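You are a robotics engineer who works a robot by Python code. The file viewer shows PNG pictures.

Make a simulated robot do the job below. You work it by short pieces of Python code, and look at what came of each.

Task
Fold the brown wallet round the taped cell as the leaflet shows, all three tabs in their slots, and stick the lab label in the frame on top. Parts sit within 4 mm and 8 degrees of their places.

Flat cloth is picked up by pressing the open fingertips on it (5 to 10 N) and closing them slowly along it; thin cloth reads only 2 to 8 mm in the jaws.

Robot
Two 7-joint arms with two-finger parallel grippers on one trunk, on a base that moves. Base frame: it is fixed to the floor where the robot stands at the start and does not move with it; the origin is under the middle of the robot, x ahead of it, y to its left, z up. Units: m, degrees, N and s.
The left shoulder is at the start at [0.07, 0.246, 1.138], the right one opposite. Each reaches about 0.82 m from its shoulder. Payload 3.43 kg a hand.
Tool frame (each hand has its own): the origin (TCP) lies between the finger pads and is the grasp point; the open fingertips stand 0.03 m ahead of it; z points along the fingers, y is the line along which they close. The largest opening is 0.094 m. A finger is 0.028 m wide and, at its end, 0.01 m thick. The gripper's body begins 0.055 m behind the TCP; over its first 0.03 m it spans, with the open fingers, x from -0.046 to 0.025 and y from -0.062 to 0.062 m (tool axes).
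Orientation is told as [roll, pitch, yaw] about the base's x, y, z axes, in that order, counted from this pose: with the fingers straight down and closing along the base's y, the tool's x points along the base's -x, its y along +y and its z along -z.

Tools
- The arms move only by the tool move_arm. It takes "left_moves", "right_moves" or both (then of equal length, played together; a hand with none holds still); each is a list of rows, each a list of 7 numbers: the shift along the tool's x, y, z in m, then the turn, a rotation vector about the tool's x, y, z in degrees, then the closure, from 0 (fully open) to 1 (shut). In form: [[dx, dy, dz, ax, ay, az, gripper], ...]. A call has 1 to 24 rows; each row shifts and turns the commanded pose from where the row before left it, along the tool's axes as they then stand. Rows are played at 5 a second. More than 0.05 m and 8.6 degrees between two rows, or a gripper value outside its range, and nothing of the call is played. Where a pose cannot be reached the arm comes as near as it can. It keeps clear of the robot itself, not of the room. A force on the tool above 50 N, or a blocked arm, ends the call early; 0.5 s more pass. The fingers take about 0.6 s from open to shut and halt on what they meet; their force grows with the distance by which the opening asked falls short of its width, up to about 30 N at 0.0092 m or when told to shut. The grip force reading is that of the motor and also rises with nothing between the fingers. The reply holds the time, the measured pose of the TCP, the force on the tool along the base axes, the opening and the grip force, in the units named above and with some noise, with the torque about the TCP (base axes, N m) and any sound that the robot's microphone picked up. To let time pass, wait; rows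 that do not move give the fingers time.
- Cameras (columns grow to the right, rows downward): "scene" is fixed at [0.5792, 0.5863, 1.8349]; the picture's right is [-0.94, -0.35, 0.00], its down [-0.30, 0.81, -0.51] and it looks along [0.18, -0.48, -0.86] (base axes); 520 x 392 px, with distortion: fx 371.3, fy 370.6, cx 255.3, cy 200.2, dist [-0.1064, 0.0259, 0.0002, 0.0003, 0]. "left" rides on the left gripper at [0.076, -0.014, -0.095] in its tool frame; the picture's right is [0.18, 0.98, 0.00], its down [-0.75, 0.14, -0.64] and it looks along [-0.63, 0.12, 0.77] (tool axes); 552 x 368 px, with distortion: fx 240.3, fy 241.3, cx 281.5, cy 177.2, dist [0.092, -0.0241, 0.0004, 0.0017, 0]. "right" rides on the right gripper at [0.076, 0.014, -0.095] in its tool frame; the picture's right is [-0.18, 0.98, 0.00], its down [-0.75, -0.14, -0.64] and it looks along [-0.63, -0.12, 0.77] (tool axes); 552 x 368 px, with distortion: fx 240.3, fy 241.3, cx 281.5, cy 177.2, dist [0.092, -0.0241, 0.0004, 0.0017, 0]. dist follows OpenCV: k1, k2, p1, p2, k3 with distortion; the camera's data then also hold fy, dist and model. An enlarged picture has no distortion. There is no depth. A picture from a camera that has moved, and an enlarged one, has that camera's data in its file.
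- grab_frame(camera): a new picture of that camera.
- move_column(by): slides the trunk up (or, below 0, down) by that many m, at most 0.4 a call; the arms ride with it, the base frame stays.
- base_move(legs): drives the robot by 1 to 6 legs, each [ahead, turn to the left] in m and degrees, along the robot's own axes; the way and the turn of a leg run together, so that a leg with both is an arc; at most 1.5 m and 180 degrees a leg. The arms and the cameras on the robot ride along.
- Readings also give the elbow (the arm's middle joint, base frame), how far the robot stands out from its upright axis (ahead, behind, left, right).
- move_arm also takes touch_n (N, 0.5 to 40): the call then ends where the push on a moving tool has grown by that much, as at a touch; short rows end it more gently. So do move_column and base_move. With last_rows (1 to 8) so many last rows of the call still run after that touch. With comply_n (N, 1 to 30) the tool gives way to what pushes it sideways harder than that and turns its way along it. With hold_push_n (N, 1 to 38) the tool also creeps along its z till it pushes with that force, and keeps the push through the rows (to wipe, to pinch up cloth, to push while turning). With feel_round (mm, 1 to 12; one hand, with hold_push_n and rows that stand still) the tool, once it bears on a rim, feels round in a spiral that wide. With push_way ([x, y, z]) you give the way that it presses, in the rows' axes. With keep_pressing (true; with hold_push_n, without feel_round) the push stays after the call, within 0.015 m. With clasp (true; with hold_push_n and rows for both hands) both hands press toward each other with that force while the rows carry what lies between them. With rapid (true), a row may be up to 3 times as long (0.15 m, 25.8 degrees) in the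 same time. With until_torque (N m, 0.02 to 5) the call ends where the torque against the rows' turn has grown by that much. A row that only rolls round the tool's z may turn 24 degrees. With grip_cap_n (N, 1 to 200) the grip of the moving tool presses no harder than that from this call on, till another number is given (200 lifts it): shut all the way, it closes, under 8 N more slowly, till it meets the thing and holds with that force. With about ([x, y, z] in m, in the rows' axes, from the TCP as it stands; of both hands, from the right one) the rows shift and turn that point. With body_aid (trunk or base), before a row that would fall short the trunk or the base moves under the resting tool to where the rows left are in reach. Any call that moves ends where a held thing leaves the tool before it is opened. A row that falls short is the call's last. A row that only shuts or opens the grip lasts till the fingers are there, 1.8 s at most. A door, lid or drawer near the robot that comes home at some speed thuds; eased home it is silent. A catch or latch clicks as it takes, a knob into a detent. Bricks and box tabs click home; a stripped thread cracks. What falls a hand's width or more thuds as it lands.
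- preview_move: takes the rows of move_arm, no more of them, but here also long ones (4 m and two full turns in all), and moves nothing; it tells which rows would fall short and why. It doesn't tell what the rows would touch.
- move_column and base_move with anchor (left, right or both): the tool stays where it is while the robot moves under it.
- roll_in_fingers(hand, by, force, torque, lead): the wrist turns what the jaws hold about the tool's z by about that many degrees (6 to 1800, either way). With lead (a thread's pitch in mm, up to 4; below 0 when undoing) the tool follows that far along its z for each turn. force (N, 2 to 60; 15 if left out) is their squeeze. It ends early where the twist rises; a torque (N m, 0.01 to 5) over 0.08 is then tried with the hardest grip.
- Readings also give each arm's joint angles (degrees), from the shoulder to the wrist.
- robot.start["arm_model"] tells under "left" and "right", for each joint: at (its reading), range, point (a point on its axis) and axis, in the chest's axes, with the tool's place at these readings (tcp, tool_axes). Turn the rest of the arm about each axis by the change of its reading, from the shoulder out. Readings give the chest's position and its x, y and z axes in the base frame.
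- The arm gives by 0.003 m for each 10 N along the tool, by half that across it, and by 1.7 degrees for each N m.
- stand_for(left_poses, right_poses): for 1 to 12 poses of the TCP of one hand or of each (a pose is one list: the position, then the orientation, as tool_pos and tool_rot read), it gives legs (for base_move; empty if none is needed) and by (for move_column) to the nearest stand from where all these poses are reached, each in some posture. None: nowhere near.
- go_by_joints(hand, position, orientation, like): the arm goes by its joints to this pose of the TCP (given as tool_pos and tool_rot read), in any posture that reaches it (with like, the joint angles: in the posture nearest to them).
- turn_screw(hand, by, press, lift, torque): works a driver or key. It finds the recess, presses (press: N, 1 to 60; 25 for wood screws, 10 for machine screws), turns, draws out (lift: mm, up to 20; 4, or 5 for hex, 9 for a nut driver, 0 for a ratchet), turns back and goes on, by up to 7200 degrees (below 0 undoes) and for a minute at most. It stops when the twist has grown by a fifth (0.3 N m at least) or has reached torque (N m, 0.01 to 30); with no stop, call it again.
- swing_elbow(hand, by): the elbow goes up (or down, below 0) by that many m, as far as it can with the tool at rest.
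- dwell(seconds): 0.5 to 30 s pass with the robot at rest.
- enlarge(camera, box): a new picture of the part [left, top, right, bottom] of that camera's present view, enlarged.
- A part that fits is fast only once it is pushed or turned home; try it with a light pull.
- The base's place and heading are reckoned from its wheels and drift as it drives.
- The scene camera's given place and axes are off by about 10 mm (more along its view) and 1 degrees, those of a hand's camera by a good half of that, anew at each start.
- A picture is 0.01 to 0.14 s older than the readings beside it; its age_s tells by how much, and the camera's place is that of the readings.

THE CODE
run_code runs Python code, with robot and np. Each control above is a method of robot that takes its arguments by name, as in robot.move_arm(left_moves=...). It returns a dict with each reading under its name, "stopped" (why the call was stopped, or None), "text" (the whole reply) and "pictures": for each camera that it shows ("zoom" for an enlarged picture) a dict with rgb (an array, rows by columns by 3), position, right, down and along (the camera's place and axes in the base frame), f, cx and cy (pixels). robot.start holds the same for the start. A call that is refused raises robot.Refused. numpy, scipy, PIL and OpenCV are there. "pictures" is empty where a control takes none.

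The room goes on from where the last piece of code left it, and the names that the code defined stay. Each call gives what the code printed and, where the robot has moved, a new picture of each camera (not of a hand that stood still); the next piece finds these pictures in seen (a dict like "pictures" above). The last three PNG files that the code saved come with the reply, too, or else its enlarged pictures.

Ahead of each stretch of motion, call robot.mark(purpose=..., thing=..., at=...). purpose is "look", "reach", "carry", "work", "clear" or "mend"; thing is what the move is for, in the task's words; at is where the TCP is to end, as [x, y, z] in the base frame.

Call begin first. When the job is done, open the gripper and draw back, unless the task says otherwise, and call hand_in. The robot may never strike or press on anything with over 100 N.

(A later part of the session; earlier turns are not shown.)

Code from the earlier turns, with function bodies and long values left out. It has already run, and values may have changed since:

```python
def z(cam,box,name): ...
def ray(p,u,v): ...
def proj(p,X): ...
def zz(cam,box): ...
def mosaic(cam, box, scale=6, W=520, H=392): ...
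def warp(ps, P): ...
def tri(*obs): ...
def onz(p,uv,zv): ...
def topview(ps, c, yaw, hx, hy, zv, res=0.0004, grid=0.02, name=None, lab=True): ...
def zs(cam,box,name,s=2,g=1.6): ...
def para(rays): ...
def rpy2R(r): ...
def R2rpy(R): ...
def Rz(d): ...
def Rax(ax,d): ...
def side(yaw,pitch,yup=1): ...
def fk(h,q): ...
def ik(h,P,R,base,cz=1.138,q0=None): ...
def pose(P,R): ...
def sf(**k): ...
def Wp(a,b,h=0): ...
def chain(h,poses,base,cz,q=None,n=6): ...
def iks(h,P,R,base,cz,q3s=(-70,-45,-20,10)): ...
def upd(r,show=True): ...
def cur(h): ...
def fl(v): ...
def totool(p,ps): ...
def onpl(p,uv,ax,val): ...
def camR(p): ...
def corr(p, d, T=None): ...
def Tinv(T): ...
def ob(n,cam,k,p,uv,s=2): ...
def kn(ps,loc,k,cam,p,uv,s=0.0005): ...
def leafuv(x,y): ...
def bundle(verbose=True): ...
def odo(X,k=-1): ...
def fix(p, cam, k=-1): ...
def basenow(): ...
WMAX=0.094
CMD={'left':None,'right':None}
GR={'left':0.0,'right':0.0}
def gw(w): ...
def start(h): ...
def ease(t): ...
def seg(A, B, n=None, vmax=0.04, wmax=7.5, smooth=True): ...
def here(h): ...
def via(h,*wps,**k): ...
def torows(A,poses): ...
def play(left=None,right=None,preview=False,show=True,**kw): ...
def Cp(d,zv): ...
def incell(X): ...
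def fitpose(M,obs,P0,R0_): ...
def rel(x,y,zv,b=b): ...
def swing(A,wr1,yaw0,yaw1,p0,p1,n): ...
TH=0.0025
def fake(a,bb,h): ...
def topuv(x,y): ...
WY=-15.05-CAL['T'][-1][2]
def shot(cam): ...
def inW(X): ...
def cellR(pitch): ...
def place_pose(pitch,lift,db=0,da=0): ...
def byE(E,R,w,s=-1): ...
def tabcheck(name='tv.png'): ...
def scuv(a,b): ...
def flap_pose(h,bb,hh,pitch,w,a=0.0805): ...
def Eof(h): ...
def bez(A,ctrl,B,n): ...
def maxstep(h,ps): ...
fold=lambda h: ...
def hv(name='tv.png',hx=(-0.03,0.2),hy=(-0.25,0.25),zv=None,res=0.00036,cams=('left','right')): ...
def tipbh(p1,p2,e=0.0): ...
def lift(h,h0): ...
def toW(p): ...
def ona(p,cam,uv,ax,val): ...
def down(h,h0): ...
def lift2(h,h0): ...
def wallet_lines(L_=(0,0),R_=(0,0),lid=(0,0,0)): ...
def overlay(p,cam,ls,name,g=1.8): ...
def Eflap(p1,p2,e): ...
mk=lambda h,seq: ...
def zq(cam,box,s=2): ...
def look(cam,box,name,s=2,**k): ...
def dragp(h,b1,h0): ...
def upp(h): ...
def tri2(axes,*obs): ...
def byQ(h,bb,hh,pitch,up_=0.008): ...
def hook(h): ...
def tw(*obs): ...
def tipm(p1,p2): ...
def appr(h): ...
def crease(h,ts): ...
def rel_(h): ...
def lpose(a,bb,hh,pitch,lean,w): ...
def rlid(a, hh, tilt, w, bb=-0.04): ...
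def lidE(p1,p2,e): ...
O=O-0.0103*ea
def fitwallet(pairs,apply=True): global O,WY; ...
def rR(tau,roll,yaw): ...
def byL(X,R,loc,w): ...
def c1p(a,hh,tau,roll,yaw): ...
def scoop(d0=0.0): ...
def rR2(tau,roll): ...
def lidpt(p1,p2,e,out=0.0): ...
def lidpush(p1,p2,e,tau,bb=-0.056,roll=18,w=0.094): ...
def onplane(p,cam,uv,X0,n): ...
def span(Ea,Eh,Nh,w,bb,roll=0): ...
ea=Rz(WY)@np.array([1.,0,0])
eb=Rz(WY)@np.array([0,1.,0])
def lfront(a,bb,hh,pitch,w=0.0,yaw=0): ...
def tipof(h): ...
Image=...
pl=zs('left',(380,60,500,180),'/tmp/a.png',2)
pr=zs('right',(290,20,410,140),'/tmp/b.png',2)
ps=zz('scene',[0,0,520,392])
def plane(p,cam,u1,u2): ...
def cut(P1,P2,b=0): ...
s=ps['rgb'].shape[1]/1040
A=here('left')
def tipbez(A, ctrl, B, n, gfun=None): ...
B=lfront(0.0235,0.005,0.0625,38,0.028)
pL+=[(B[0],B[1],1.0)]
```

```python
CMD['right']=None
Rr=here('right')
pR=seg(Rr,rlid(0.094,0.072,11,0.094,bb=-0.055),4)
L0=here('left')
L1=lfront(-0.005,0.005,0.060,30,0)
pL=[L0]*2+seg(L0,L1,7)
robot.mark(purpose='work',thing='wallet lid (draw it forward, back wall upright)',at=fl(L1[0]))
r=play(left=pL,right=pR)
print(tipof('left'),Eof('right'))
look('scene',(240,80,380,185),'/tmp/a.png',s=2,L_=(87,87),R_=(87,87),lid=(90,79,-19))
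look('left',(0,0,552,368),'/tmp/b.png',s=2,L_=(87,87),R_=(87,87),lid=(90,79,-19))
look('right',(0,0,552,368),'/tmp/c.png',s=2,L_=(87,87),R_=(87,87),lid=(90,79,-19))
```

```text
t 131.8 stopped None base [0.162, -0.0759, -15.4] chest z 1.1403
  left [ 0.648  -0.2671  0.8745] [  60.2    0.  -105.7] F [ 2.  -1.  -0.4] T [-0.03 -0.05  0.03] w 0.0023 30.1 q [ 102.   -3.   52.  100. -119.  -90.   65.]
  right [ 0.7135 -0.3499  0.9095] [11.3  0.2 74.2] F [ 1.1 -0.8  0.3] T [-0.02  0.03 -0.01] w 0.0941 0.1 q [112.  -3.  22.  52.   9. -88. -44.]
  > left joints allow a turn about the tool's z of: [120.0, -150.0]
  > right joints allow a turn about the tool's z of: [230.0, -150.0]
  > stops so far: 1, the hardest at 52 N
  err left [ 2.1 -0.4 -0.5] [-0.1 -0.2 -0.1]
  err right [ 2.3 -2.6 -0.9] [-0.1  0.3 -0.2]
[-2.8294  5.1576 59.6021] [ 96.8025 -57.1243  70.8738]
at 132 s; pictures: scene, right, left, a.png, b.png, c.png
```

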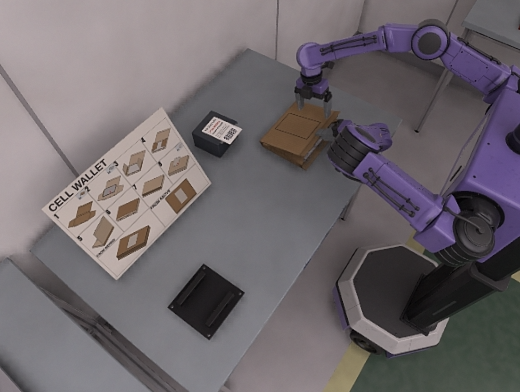

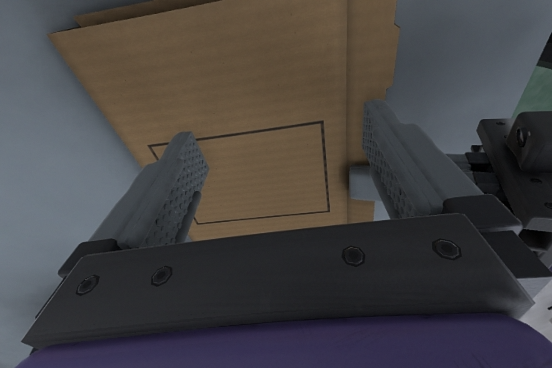

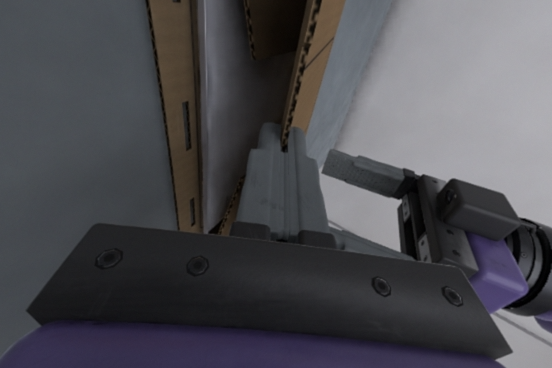

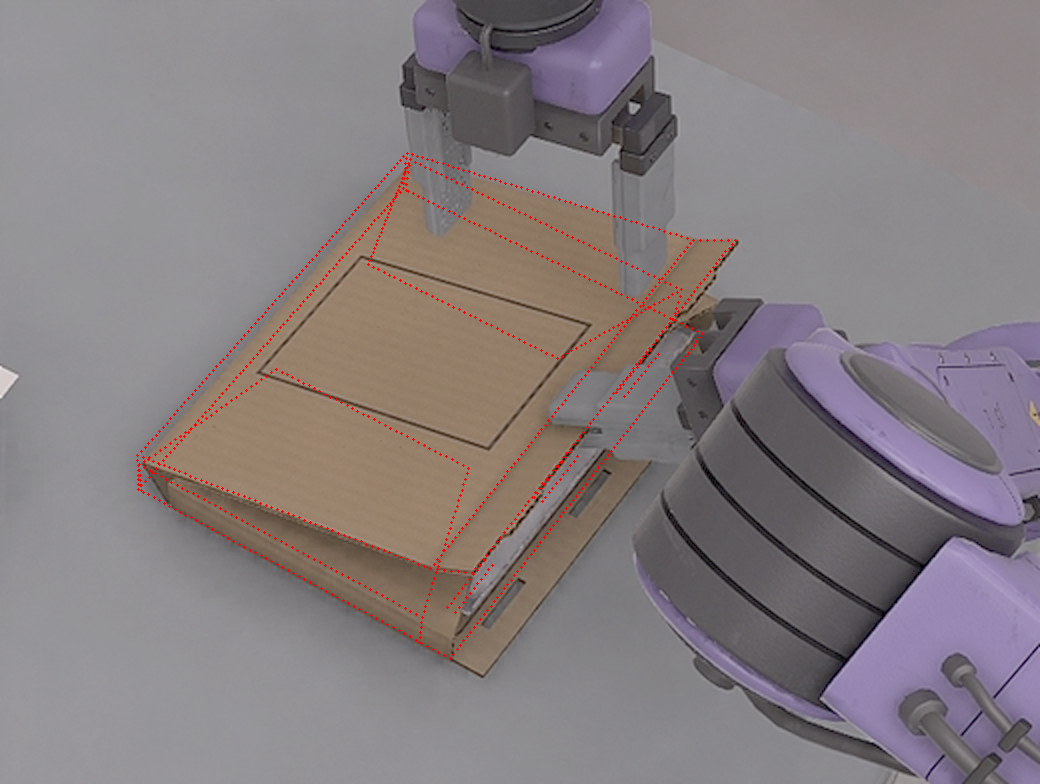

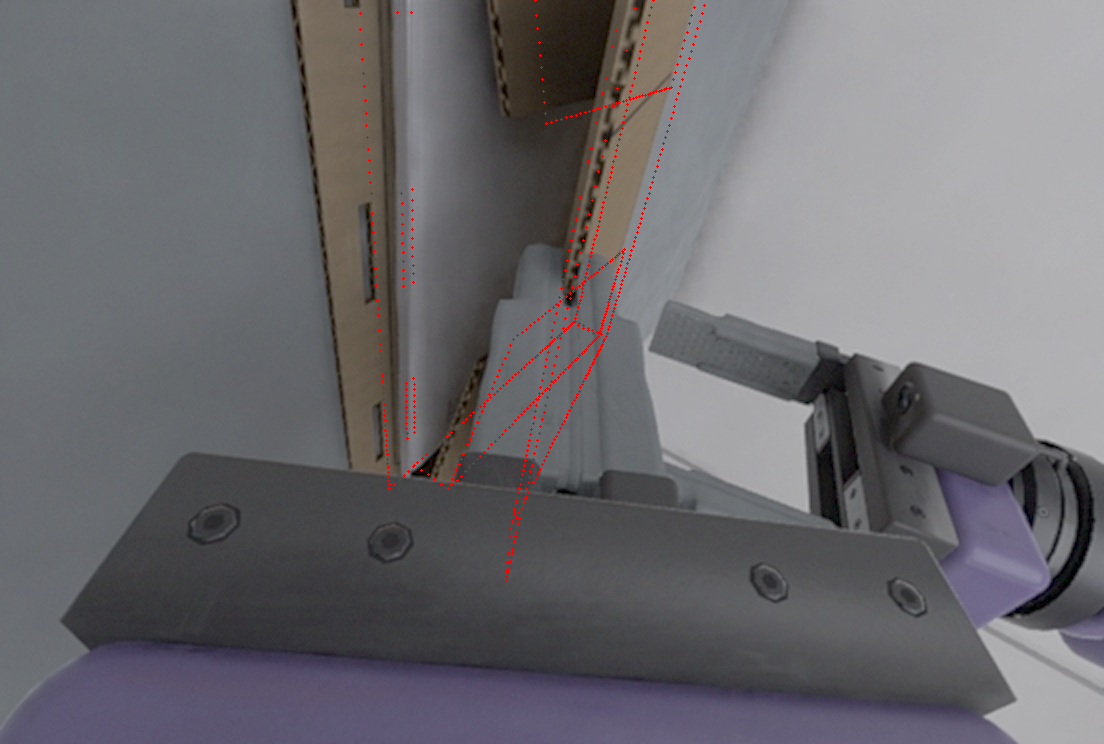

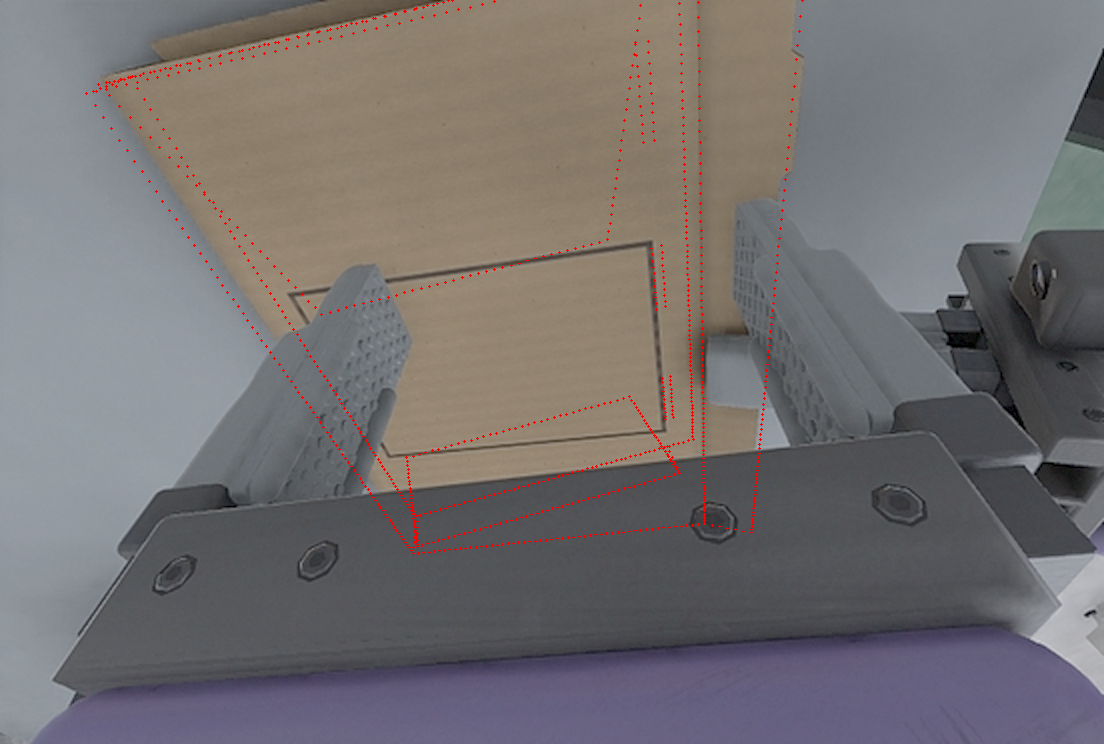

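```python
p1=zs('scene',(252,130,292,160),'/tmp/a.png',2,2.0)
p2=zs('scene',(285,140,335,178),'/tmp/b.png',2,2.0)
p3=zs('left',(130,0,330,240),'/tmp/c.png',2,2.0)
```

```text
at 132 s; pictures: a.png, b.png, c.png
```

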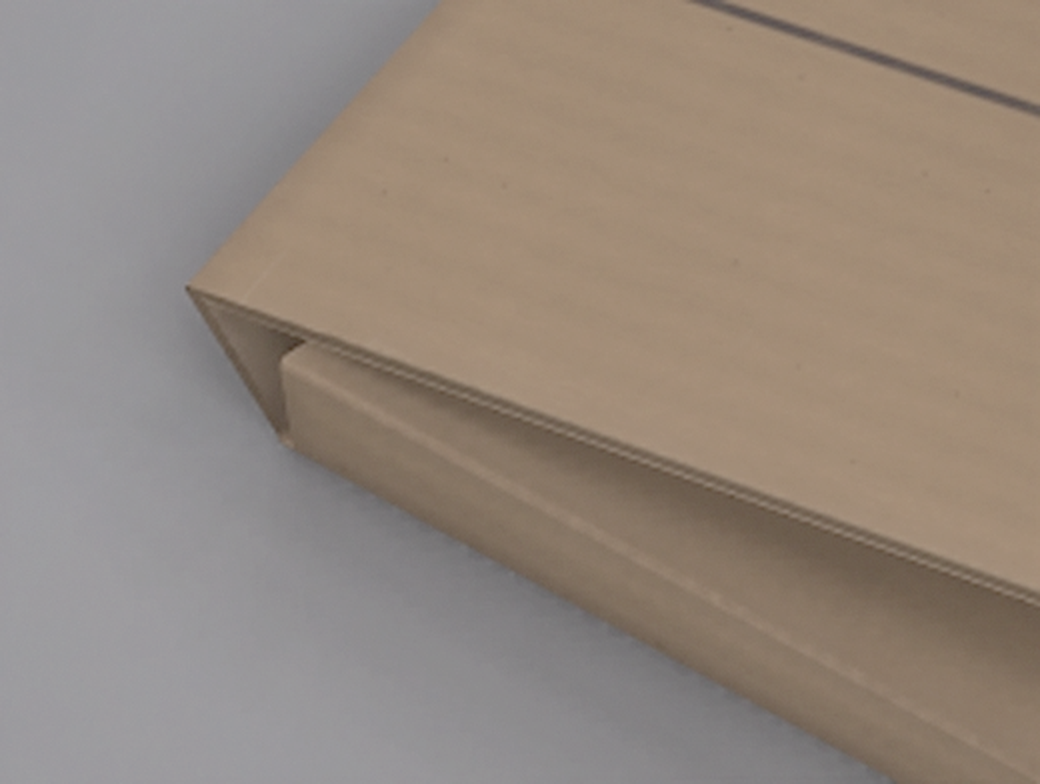

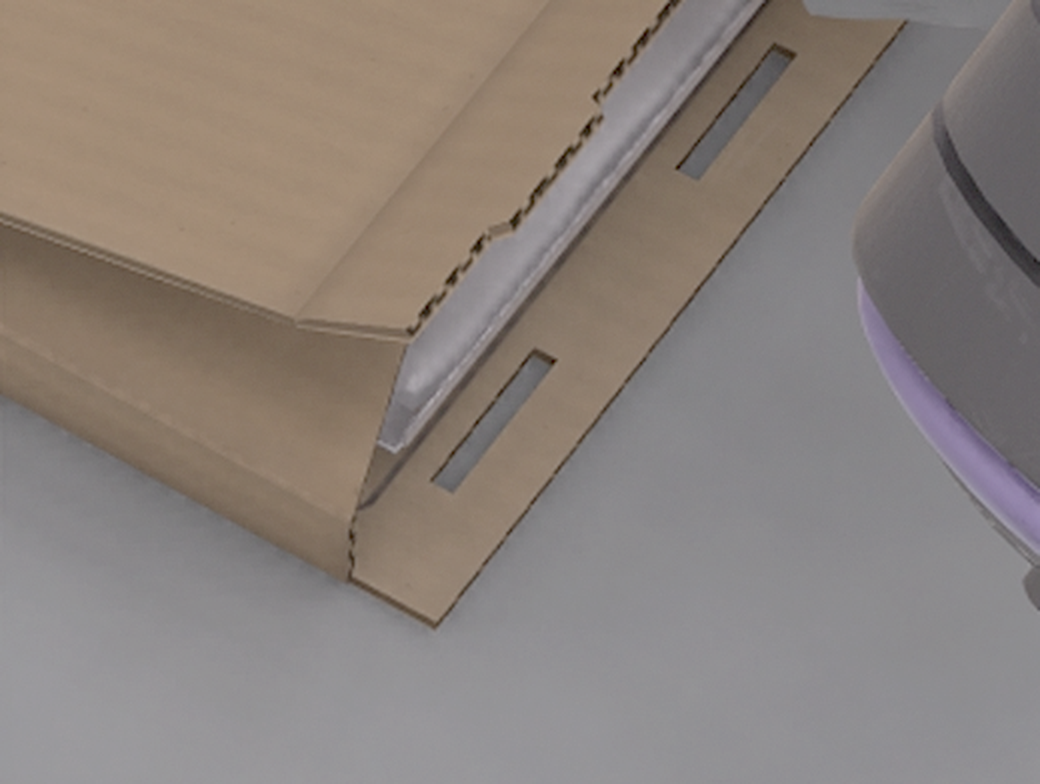

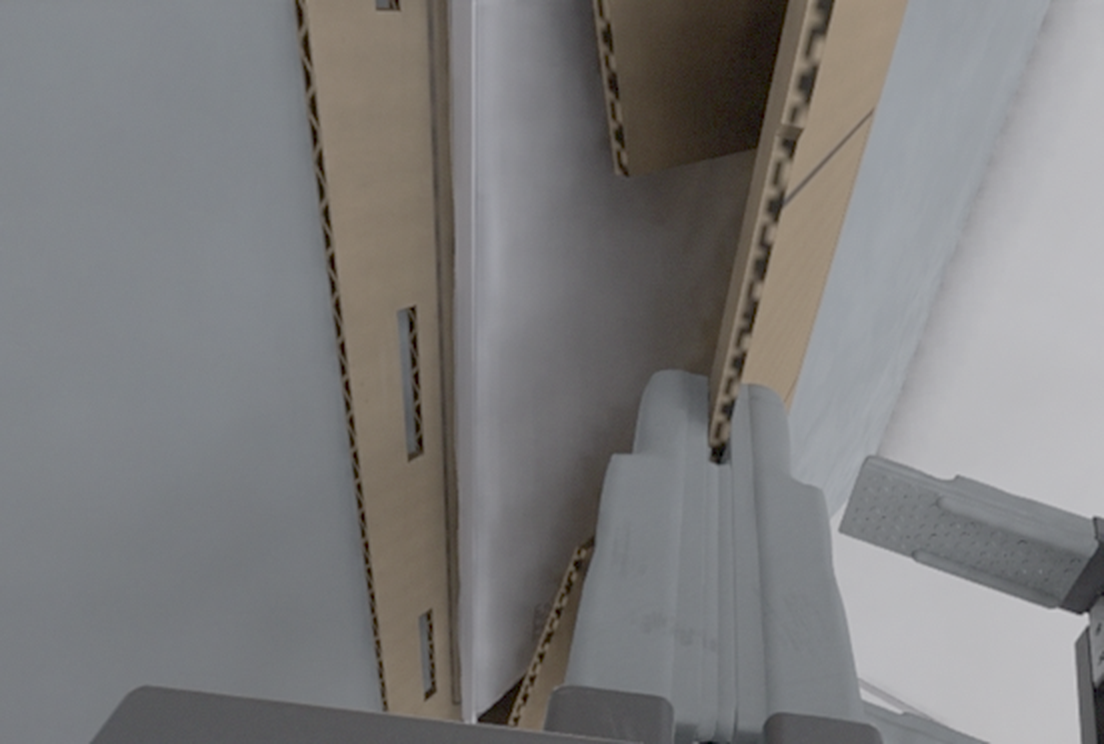

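```python
prs=[((-.0148,.12),ona(p2,'scene',(437,622),2,TH)),((-.003,.0793+.0167),ona(p2,'scene',(453,492),2,TH)),((.0015,.0793+.0167),ona(p2,'scene',(431,480),2,TH)),((-.003,.0793-.0167),ona(p2,'scene',(558,360),2,TH)),((.0015,.0793-.0167),ona(p2,'scene',(535,349),2,TH)),
((-.003,.0167),ona(p2,'scene',(698,180),2,TH)),((.0015,.0167),ona(p2,'scene',(677,168),2,TH)),((-.003,-.0167),ona(p2,'scene',(797,54),2,TH)),((.0015,-.0167),ona(p2,'scene',(775,43),2,TH))]
prl=[((-.003,.0793-.0167),ona(p3,'left',(376,11),2,TH)),((.0015,.0793-.0167),ona(p3,'left',(400,10),2,TH)),((-.003,.0167),ona(p3,'left',(397,310),2,TH)),((.0015,.0167),ona(p3,'left',(416,306),2,TH)),((-.003,-.0167),ona(p3,'left',(408,462),2,TH)),((.0015,-.0167),ona(p3,'left',(424,456),2,TH)),((-.003,-.0793+.0167),ona(p3,'left',(419,615),2,TH)),((.0015,-.0793-.0167),ona(p3,'left',(437,692),2,TH))]
fitwallet(prs,False);fitwallet(prl,False);fitwallet(prs+prl)
def reax():
    global ea,eb
    ea=Rz(WY)@[1,0,0];eb=Rz(WY)@[0,1,0]
reax();print(O,WY)
for n,u in [('outer crease',(188,288)),('inner crease',(283,444)),('wall top back',(283,358))]: print(n,ona(p1,'scene',u,1,0.12))
for n,u in [('lip crease',(297,320)),('lip end',(410,333)),('wall top front',(353,520)),('wall bot',(350,580))]: print(n,ona(p2,'scene',u,1,0.12))
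print('flap tip L',ona(p3,'left',(622,175),0,0.0265),'R',ona(p3,'left',(585,541),0,0.0265))
```

```text
shift [-18.8496  -0.812 ] yaw -0.3737724203397039 res [-0.3 -0.1 -0.1 -0.1  0.2 -0.1  0.1 -0.2  0.2 -0.4 -0.1  0.2  0.1  0.4 -0.2  0.2  0.   0.1]
shift [-16.6424   0.4535] yaw -0.5676881201361296 res [-0.  -0.1  0.  -0.4  0.  -0.3  0.   0.2 -0.1 -0.1  0.1  0.5 -0.1 -0.2  0.   0.4]
shift [-17.6333  -0.2035] yaw 0.07067384249468868 res [ 0.   0.4  0.4  0.5  0.6  0.5  0.8  0.4  1.   0.2  1.   0.8  1.2  1.   1.2  0.8  1.4  0.7 -1.7 -0.8 -1.7 -1.  -1.2 -1.  -1.1 -0.5 -0.9 -0.8 -0.7
 -0.1 -0.4 -0.9  0.1 -0.3]
[ 0.6574 -0.2753  0.8   ] -15.57745037354282
outer crease [175.8755 120.      24.2457]
inner crease [160.4575 120.       2.1891]
wall top back [160.5175 120.      20.3116]
lip crease [ 17.7465 120.      60.091 ]
lip end [ -1.8689 120.      71.314 ]
wall top front [  2.7059 120.      17.7608]
wall bot [  1.5365 120.       1.8228]
flap tip L [26.5    44.8741 28.995 ] R [ 26.5    -40.546   29.2019]
at 132 s; pictures: none, as the robot has not moved
```

```python
L0=here('left');D=Rz(WY)@np.array([-0.087,-0.018,0])
L1=(L0[0]+D,L0[1],1.0)
pL=seg(L0,L1,13)
R0=here('right')
Rh=span(0.100,0.042,0.066,0.094,-0.040);R1=span(0.093,0.017,0.045,0.094,-0.038)
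pR=[R0]*4+bez(R0,[Rh[0]+np.array([0,0,0.015]),Rh[0]-np.array([0,0,0.015])],R1,13)
pL+=[pL[-1]]*(len(pR)-len(pL))
for (P,R,g),(Pl,Rl,_) in zip(pR,pL):
    t=inW(Pl+0.03*Rl[:,2])*1000
    print('crease a',round(t[0]+164),'far',(inW(P+R@[0,-0.047,0.03])*1000).round(0),'near',(inW(P+R@[0,0.047,0.03])*1000).round(0))
play(left=pL,right=pR,preview=True)
```

```text
crease a 173 far [112. -55.  72.] near [ 19. -55.  90.]
crease a 167 far [112. -55.  72.] near [ 19. -55.  90.]
crease a 161 far [112. -55.  72.] near [ 19. -55.  90.]
crease a 153 far [112. -55.  72.] near [ 19. -55.  90.]
crease a 146 far [110. -53.  70.] near [ 18. -53.  88.]
crease a 137 far [108. -51.  67.] near [ 16. -50.  86.]
crease a 129 far [107. -48.  63.] near [ 15. -48.  83.]
crease a 121 far [105. -46.  58.] near [ 13. -46.  79.]
crease a 113 far [103. -44.  52.] near [ 12. -44.  74.]
crease a 106 far [102. -42.  46.] near [ 10. -42.  69.]
crease a 99 far [100. -41.  40.] near [  9. -41.  63.]
crease a 94 far [ 99. -40.  34.] near [  8. -40.  58.]
crease a 90 far [ 98. -40.  29.] near [  7. -39.  54.]
crease a 90 far [ 96. -39.  24.] near [  6. -39.  50.]
crease a 90 far [ 95. -39.  21.] near [  5. -39.  48.]
crease a 90 far [ 94. -38.  19.] near [  4. -38.  46.]
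crease a 90 far [ 93. -38.  17.] near [  3. -38.  45.]
17 rows: every row is in reach
at 132 s; pictures: scene
```

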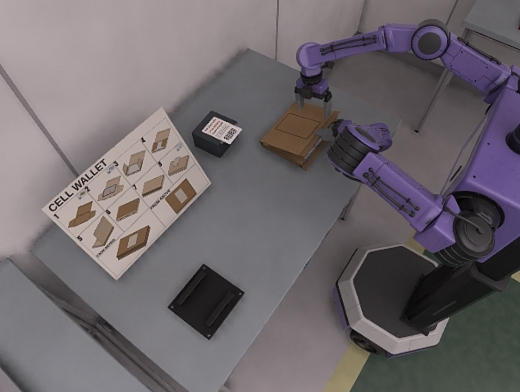

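```python
robot.mark(purpose='mend',thing='wallet (draw it back to its place, right hand takes the back wall)',at=fl(L1[0]))
r=play(left=pL,right=pR)
print(tipof('left'),Eof('right'))
O=O+D
look('scene',(265,100,405,205),'/tmp/a.png',s=2,L_=(82,93),R_=(82,93),lid=(55,112,-17))
look('left',(0,0,552,368),'/tmp/b.png',s=2,L_=(82,93),R_=(82,93),lid=(55,112,-17))
look('right',(0,0,552,368),'/tmp/c.png',s=2,L_=(82,93),R_=(82,93),lid=(55,112,-17))
```

```text
t 135.8 stopped None base [0.162, -0.0759, -15.4] chest z 1.138
  left [ 0.5602 -0.26    0.8746] [  60.1    0.  -105.5] F [ 3.7  1.  -0.3] T [ 0.02 -0.03  0.18] w 0.0023 30.2 q [ 102.   -9.   55.  109. -109. -107.   78.]
  right [ 0.7027 -0.328   0.8582] [17.4  0.  74.3] F [ 0.7 -0.3  1.1] T [ 0.01  0.   -0.01] w 0.0941 0.1 q [102.  -6.  22.  42.  12. -94. -42.]
  > left joints allow a turn about the tool's z of: [140.0, -140.0]
  > right joints allow a turn about the tool's z of: [220.0, -150.0]
  > stops so far: 1, the hardest at 52 N
Traceback (most recent call last):
  File "code99", line 3, in <module>
    r=play(left=pL,right=pR)
  File "code21", line 41, in play
    P,R=cur(h);print('  err',h,((P-last[0])*1000).round(1),np.degrees(Rot.from_matrix(R@last[1].T).as_rotvec()).round(1))
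        ~~~^^^
  File "code12", line 11, in cur
    def cur(h): r=ST['r'];return np.array(r[h+'_tool_pos'],float),rpy2R(r[h+'_tool_rot'])
                                                                  ~~~~~^^^^^^^^^^^^^^^^^^
  File "code9", line 4, in rpy2R
    def rpy2R(r): return Rot.from_euler('xyz',r,degrees=True).as_matrix()@R0
                         ~~~~~~~~~~~~~~~~~~~~~~~~~~~~~~~~~~~~~~~~~~~~~~~~^~~
ValueError: setting an array element with a sequence. The requested array has an inhomogeneous shape after 1 dimensions. The detected shape was (3,) + inhomogeneous part.
at 136 s; pictures: scene, right, left
```

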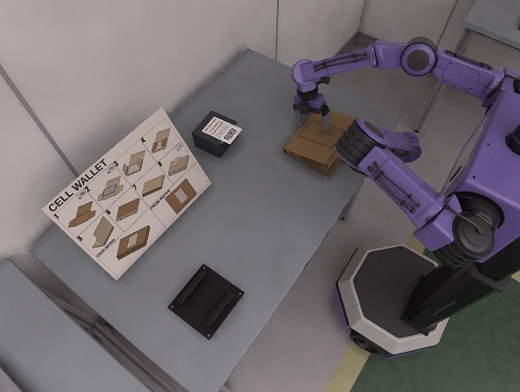

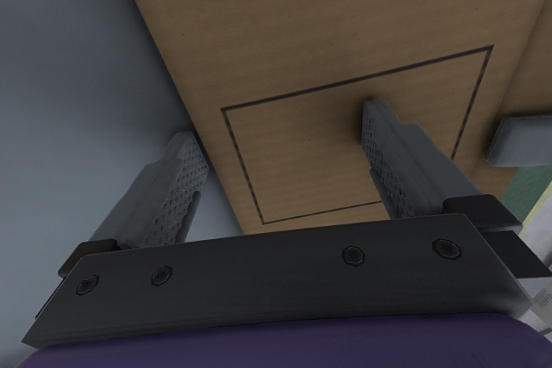

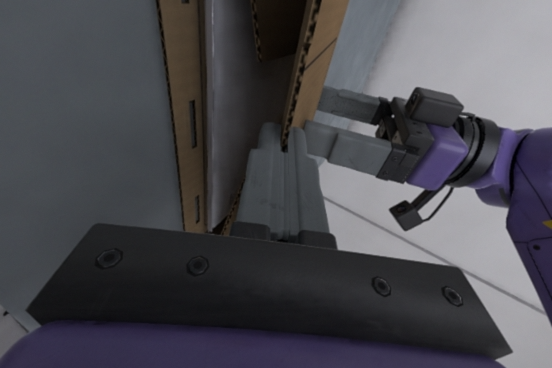

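```python
R0=np.diag([-1.,1,-1])
import types,dis
used=set()
def gl(c):
    for i in dis.get_instructions(c):
        if i.opname=='LOAD_GLOBAL': yield i.argval
    for k in c.co_consts:
        if isinstance(k,types.CodeType): yield from gl(k)
G_=dict(globals());use={}
for k_,v_ in G_.items():
    if isinstance(v_,types.FunctionType) and v_.__code__.co_filename.startswith('code'):
        for n_ in gl(v_.__code__):
            if n_ in G_ and not callable(G_[n_]) and not isinstance(G_[n_],types.ModuleType): use.setdefault(n_,set()).add(k_)
for k_ in use: print(k_,sorted(use[k_])[:8])
CMD['left']=pL[-1][:2];CMD['right']=pR[-1][:2];GR['left']=1.0;GR['right']=0.0
O=O+D
print(tipof('left'),Eof('right'))
look('scene',(265,100,405,205),'/tmp/a.png',s=2,L_=(82,93),R_=(82,93),lid=(55,112,-17))
pl=look('left',(0,0,552,368),'/tmp/b.png',s=2,L_=(82,93),R_=(82,93),lid=(55,112,-17))
pr=look('right',(0,0,552,368),'/tmp/c.png',s=2,L_=(82,93),R_=(82,93),lid=(55,112,-17))
```

```text
robot ['play', 'sf', 'shot', 'z', 'zz']
R0 ['R2rpy', 'rpy2R']
AM ['chain', 'fk', 'ik', 'iks']
O ['Wp', 'cellview', 'f', 'fitwallet', 'hv', 'inW', 'tabcheck']
WY ['Wp', 'cellR', 'cellview', 'f', 'fitwallet', 'flap_pose', 'hv', 'inW']
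ST ['Eof', 'basenow', 'cur', 'upd']
OBS ['bundle', 'ob']
KN ['bundle', 'kn']
pl ['leafuv']
Cl ['leafuv']
Hd ['leafuv']
PLANE ['bundle']
CAL ['bundle', 'fix', 'odo']
ZPRI ['bundle']
WMAX ['gw']
CMD ['play', 'start']
GR ['here', 'play']
CE ['Cp', 'incell']
CY ['Cp', 'incell']
sa ['fake']
sb ['fake']
ZT ['cellview', 'f', 'fake', 'hv', 'tabcheck', 'topuv']
pwc ['topuv']
Ow ['topuv']
TH ['Eflap', 'cellview', 'f', 'hv', 'place_pose', 'scuv', 'tabcheck', 'topuv']
cR ['place_pose']
cP ['place_pose']
SC ['scuv']
Wl ['tipbh']
Tl ['tipbh', 'wallet_lines']
tips ['hook']
rest ['appr', 'crease']
UQ ['appr', 'crease', 'rel_']
eb ['lpose', 'rR2']
AH ['lidE']
ea ['rR', 'rR2']
C1 ['c1p']
Q2 ['scoop']
[15.3029  6.695  59.6566] [180.7482 -20.6522  15.5142]
at 136 s; pictures: a.png, b.png, c.png
```

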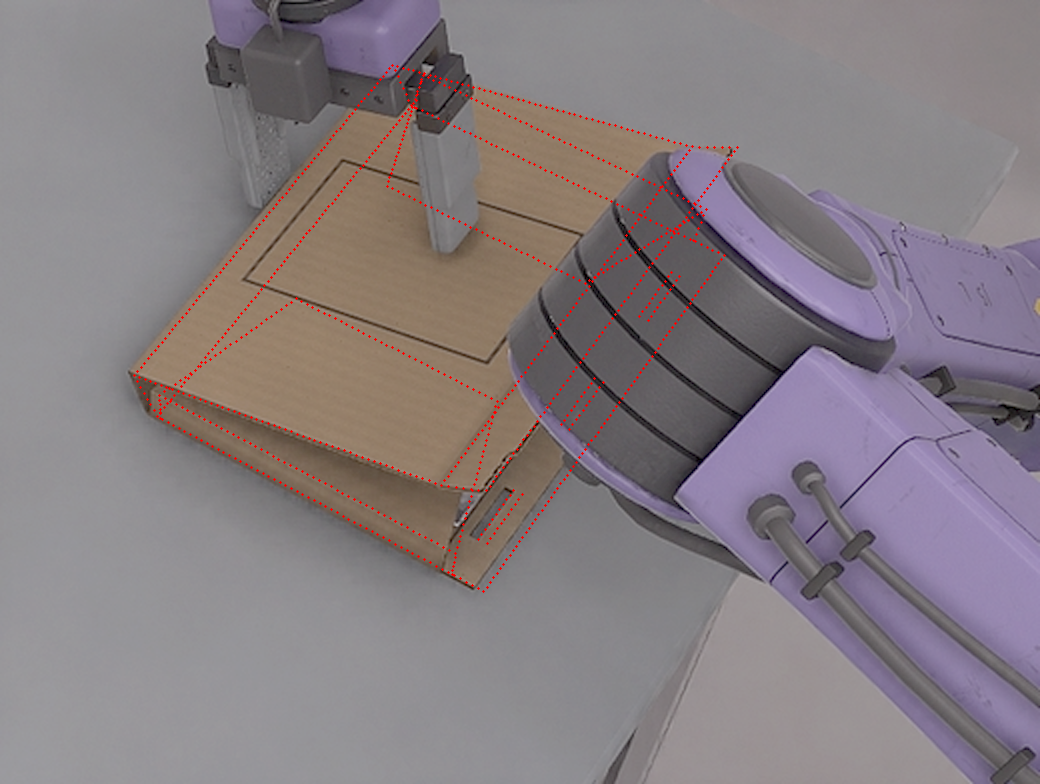

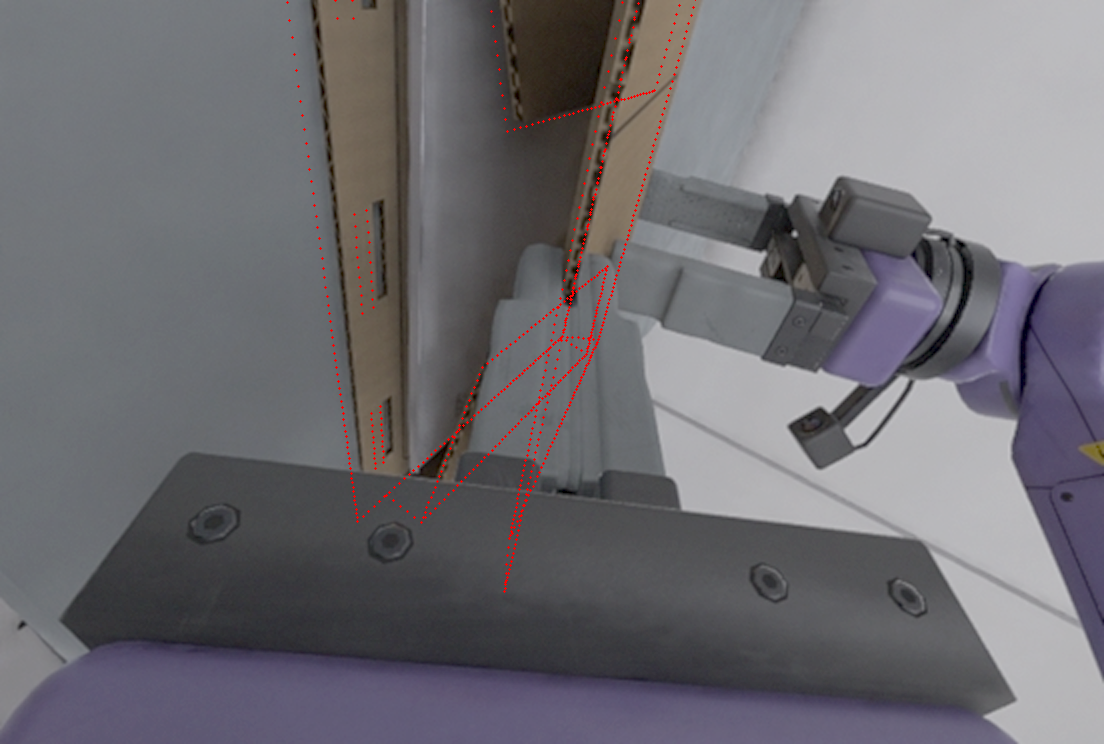

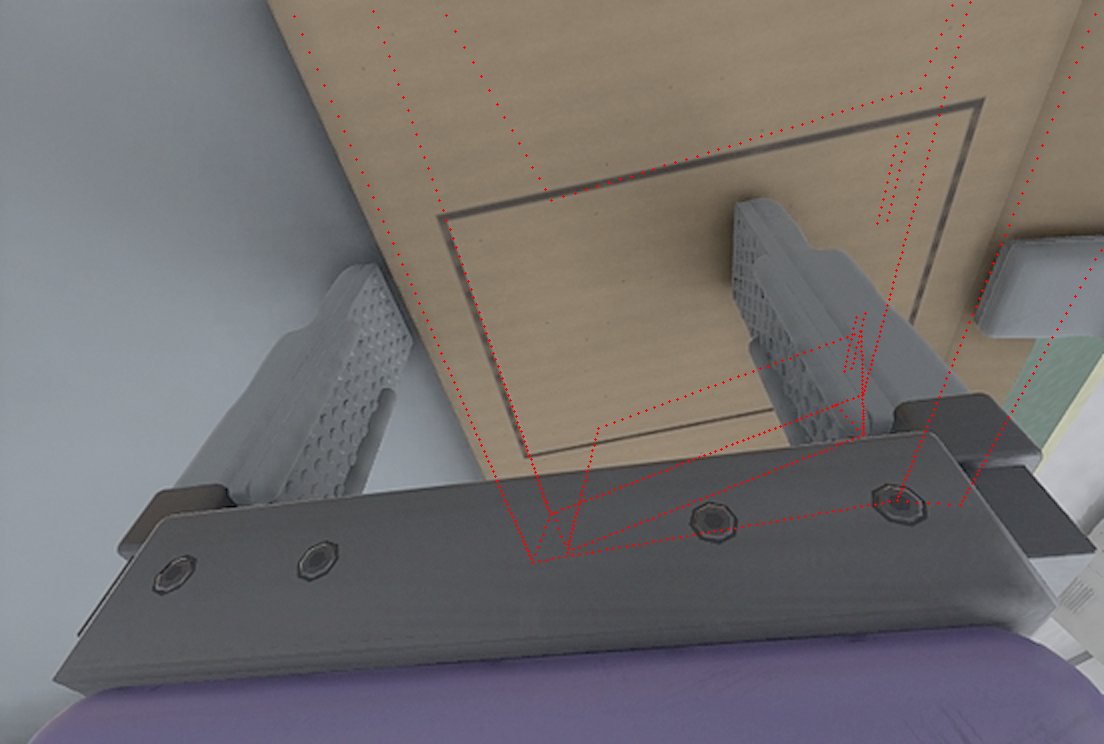

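```python
p1=zs('scene',(275,140,315,170),'/tmp/a.png',2,2.0)
p2=zs('scene',(305,152,345,182),'/tmp/b.png',2,2.0)
p3=zs('left',(130,0,330,240),'/tmp/c.png',2,2.0)
```

```text
at 136 s; pictures: a.png, b.png, c.png
```

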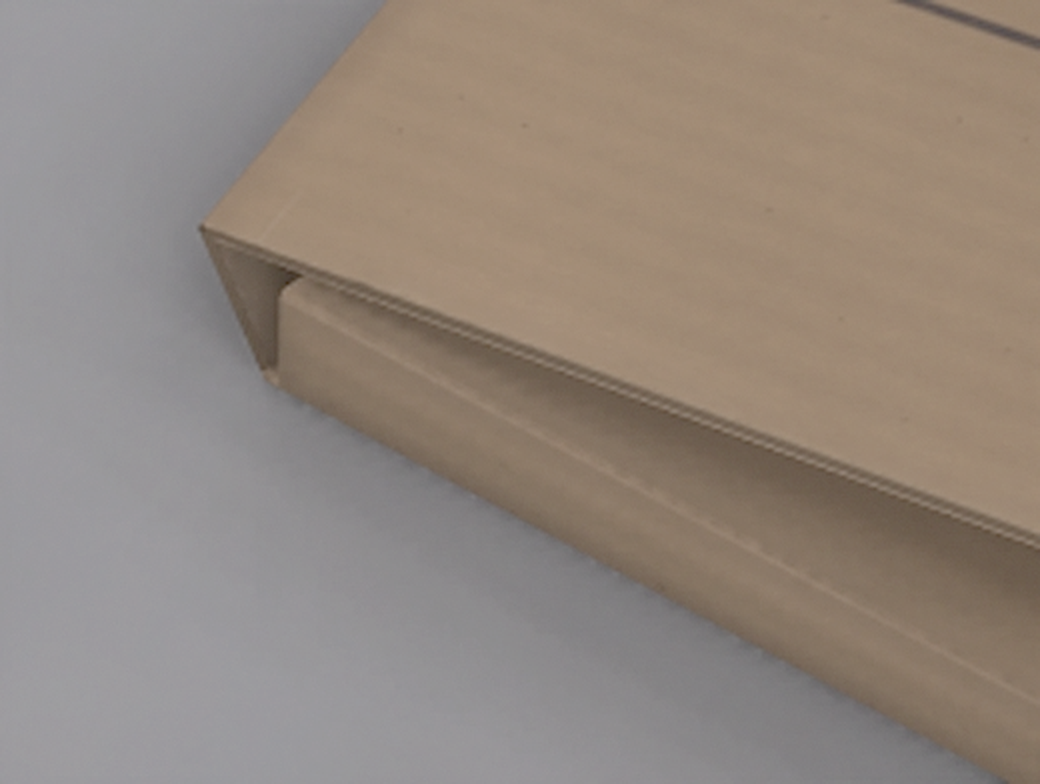

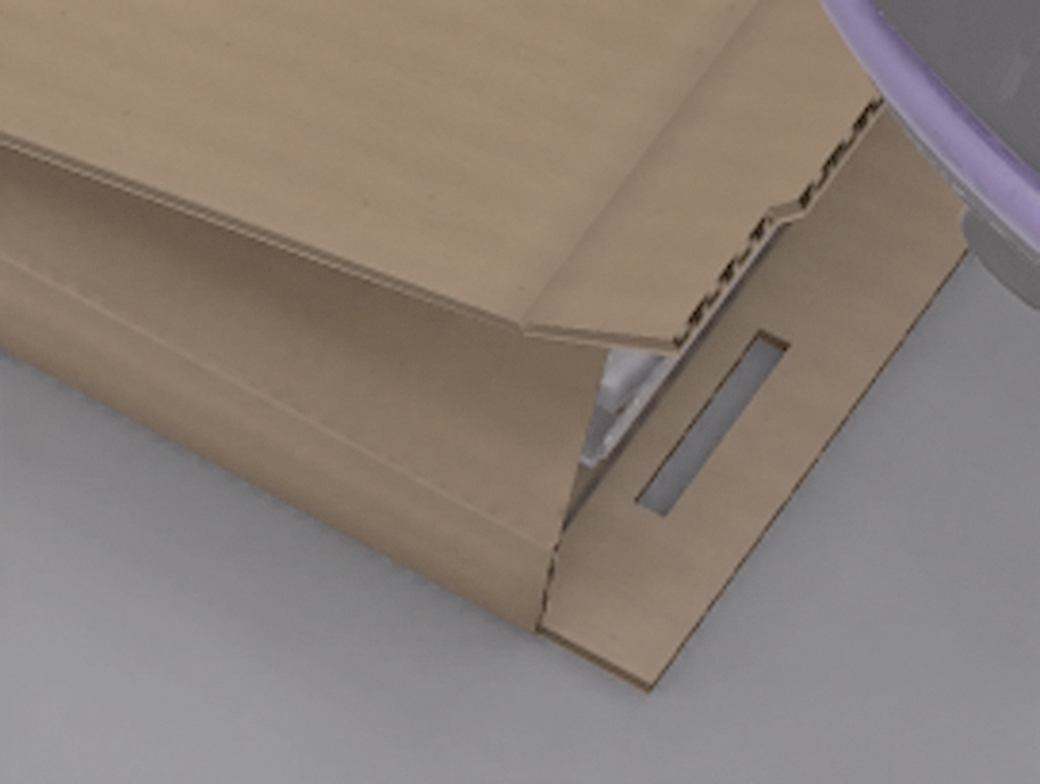

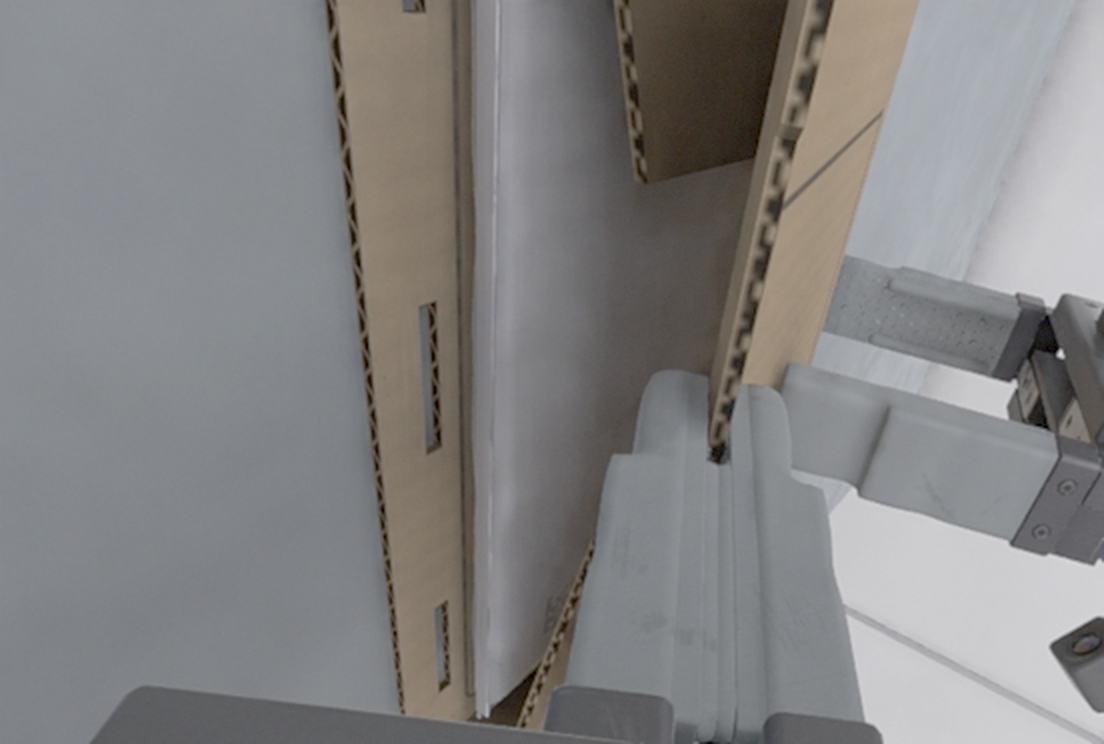

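```python
prs=[((-.0148,.12),ona(p2,'scene',(653,685),2,TH)),((-.003,.0793+.0167),ona(p2,'scene',(664,517),2,TH)),((.0015,.0793+.0167),ona(p2,'scene',(635,501),2,TH)),((-.003,.0793-.0167),ona(p2,'scene',(791,345),2,TH)),((.0015,.0793-.0167),ona(p2,'scene',(762,329),2,TH)),((.1615,.12),ona(p2,'scene',(266,371),2,TH))]
prl=[((-.003,.0793-.0167),ona(p3,'left',(402,13),2,TH)),((.0015,.0793-.0167),ona(p3,'left',(425,12),2,TH)),((-.003,.0167),ona(p3,'left',(418,305),2,TH)),((.0015,.0167),ona(p3,'left',(437,301),2,TH)),((-.003,-.0167),ona(p3,'left',(427,454),2,TH)),((.0015,-.0167),ona(p3,'left',(442,448),2,TH)),((-.003,-.0793+.0167),ona(p3,'left',(435,606),2,TH)),((.0015,-.0793-.0167),ona(p3,'left',(451,683),2,TH))]
fitwallet(prs,False);fitwallet(prl,False);fitwallet(prs+prl);reax();print(O,WY)
for n,u in [('outer crease',(202,227)),('inner crease',(264,378)),('wall top back',(281,290))]: print(n,ona(p1,'scene',u,1,0.12))
for n,u in [('lip crease',(525,325)),('lip end',(678,346)),('wall top front',(556,550)),('wall bot',(538,632))]: print(n,ona(p2,'scene',u,1,0.12))
print('flap tip L',ona(p3,'left',(641,182),0,0.0265))
print(tipof('left'),Eof('right'));P,R=cur('right');print('near',inW(P+R@[0,0.047,0.03])*1000)
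print('outer crease by right cam',ona(pr,'right',(268,0),2,0.027),ona(pr,'right',(490,478),2,0.027))
```

```text
shift [-6.0658 -3.686 ] yaw 4.997591647376205 res [-20.8  -5.8 -18.7  -4.9 -18.5  -4.5 -15.5  -4.8 -15.4  -4.3  88.8  24.2]
shift [6.6177 1.6766] yaw -0.3724241288540139 res [ 0.1  0.1  0.1 -0.1  0.1 -0.1 -0.1  0.3 -0.2 -0.1  0.1  0.3 -0.1 -0.4  0.1  0. ]
shift [ 2.029  -0.7589] yaw 6.604870298175714 res [-16.   -3.6 -13.2  -2.4 -13.1  -1.8  -9.1  -2.1  -9.   -1.5  93.1  31.3 -12.1  -3.1 -12.1  -2.8  -6.5  -3.1  -6.7  -2.1  -2.7  -2.8  -2.5  -1.8
   2.9  -2.7   7.2  -1.6]
[ 0.5705 -0.2706  0.8   ] -8.972580075367105
outer crease [179.9942 120.      51.7735]
inner crease [169.6607 120.      26.5936]
wall top back [168.406  120.      45.7397]
lip crease [ 29.3836 120.      60.8489]
lip end [ 10.3747 120.      68.7358]
wall top front [ 18.4572 120.      19.2338]
wall bot [ 17.9831 120.       0.947 ]
flap tip L [26.5    45.261  35.2077]
[14.0431  5.8777 59.6566] [175.2449 -40.3178  15.5142]
near [ 86.1165 -29.8044  43.639 ]
outer crease by right cam [ 164.1274 -111.6697   27.    ] [179.5534  31.6549  27.    ]
at 136 s; pictures: none, as the robot has not moved
```

```python
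prs=[((-.0148,.12),ona(p2,'scene',(653,685),2,TH)),((-.003,.0793+.0167),ona(p2,'scene',(664,517),2,TH)),((.0015,.0793+.0167),ona(p2,'scene',(635,501),2,TH)),((-.003,.0793-.0167),ona(p2,'scene',(791,345),2,TH)),((.0015,.0793-.0167),ona(p2,'scene',(762,329),2,TH)),((.1615,.12),ona(p1,'scene',(266,371),2,TH))]
prl=[((-.003,.0793-.0167),ona(p3,'left',(402,13),2,TH)),((.0015,.0793-.0167),ona(p3,'left',(425,12),2,TH)),((-.003,.0167),ona(p3,'left',(418,305),2,TH)),((.0015,.0167),ona(p3,'left',(437,301),2,TH)),((-.003,-.0167),ona(p3,'left',(427,454),2,TH)),((.0015,-.0167),ona(p3,'left',(442,448),2,TH)),((-.003,-.0793+.0167),ona(p3,'left',(435,606),2,TH)),((.0015,-.0793-.0167),ona(p3,'left',(451,683),2,TH))]
fitwallet(prs,False);fitwallet(prl,False);fitwallet(prs+prl);reax();print(O,WY)
for n,u in [('outer crease',(202,227)),('inner crease',(264,378)),('wall top back',(281,290))]: print(n,ona(p1,'scene',u,1,0.12))
for n,u in [('lip crease',(525,325)),('lip end',(678,346)),('wall top front',(556,550)),('wall bot',(538,632))]: print(n,ona(p2,'scene',u,1,0.12))
print('flap tip L',ona(p3,'left',(641,182),0,0.0265))
print(tipof('left'),Eof('right'));P,R=cur('right');print('near',inW(P+R@[0,0.047,0.03])*1000)
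print('outer crease by right cam',ona(pr,'right',(268,0),2,0.027),ona(pr,'right',(490,478),2,0.027))
print('disp',inW([0.5934,-0.2957,0.8]))
```

```text
shift [2.2075 1.0579] yaw -6.652942824098733 res [-0.1  0.2 -0.1 -0.1  0.1 -0.   0.2 -0.1  0.3  0.  -0.4 -0.1]
shift [4.8384 1.8916] yaw -6.977289429692667 res [ 0.1  0.1  0.  -0.1  0.  -0.2 -0.1  0.3 -0.2 -0.1  0.1  0.3 -0.2 -0.3  0.1  0. ]
shift [3.9655 1.4346] yaw -6.227711814799273 res [ 0.7  0.6  1.   0.4  1.2  0.5  1.5  0.3  1.6  0.5  0.6  1.5 -1.6 -0.3 -1.6 -0.5 -1.1 -0.6 -1.2 -0.1 -0.8 -0.6 -0.5 -0.2 -0.2 -0.9  0.5 -0.6]
[ 0.5746 -0.2698  0.8   ] -15.200291890166378
outer crease [171.5363 120.      27.3218]
inner crease [160.3863 120.       3.205 ]
wall top back [159.035  120.      23.0021]
lip crease [ 12.6084 120.      59.9801]
lip end [ -6.9171 120.      70.7199]
wall top front [  1.3709 120.      20.0503]
wall bot [  0.8841 120.       1.8544]
flap tip L [26.5    43.0821 29.603 ]
[ 9.5362  5.51   59.6566] [174.7979 -22.9256  15.5142]
near [ 85.0551 -22.1429  43.639 ]
outer crease by right cam [171.4863 -95.0624  27.    ] [171.2734  49.0898  27.    ]
disp [ 0.0249 -0.0201  0.    ]
at 136 s; pictures: none, as the robot has not moved
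```

```python
print([j['range'] for j in robot.start['arm_model']['left']['joints']] if 'joints' in robot.start['arm_model']['left'] else robot.start['arm_model']['left'].keys())
LA=here('left')
LB=lfront(-0.0055,-0.018,0.0145,30,0)
pL=[LA,(LA[0],LA[1],gw(0.014))]+tipbez(LA,[Wp(-0.05,0.004,0.088),Wp(-0.025,-0.018,0.035)],LB,10,lambda t:gw(0.014) if t<0.25 else 1.0)
RA=here('right')
pR=seg(RA,span(0.169,0.019,0.0455,0.094,-0.0225),3)
for P,R,g in pL: 
    w=(1-g)*WMAX;print((inW(P+0.03*R[:,2])*1000).round(0),'upper in',(inW(P+R@[0,w/2,0.03])*1000).round(0)[[0,2]],'upper out',(inW(P+R@[0,w/2+0.01,0.03])*1000).round(0)[[0,2]])
play(left=pL,right=pR,preview=True)
```

```text
dict_keys(['at', 'range', 'point', 'axis', 'slides', 'tcp', 'tool_axes'])
[ 7.  4. 60.] upper in [ 7. 60.] upper out [12. 69.]
[ 7.  4. 60.] upper in [10. 66.] upper out [15. 75.]
[-3.  4. 64.] upper in [ 0. 70.] upper out [ 5. 79.]
[-14.   3.  68.] upper in [-10.  74.] upper out [-5. 82.]
[-22.   0.  67.] upper in [-22.  67.] upper out [-17.  76.]
[-27.  -3.  63.] upper in [-27.  63.] upper out [-22.  72.]
[-28.  -7.  55.] upper in [-28.  55.] upper out [-23.  64.]
[-25. -11.  45.] upper in [-25.  45.] upper out [-20.  54.]
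[-20. -14.  35.] upper in [-20.  35.] upper out [-15.  44.]
[-14. -17.  26.] upper in [-14.  26.] upper out [-9. 34.]
[ -9. -18.  19.] upper in [-9. 19.] upper out [-4. 27.]
[ -5. -18.  14.] upper in [-5. 14.] upper out [-0. 23.]
12 rows: every row is in reach
at 136 s; pictures: scene
```

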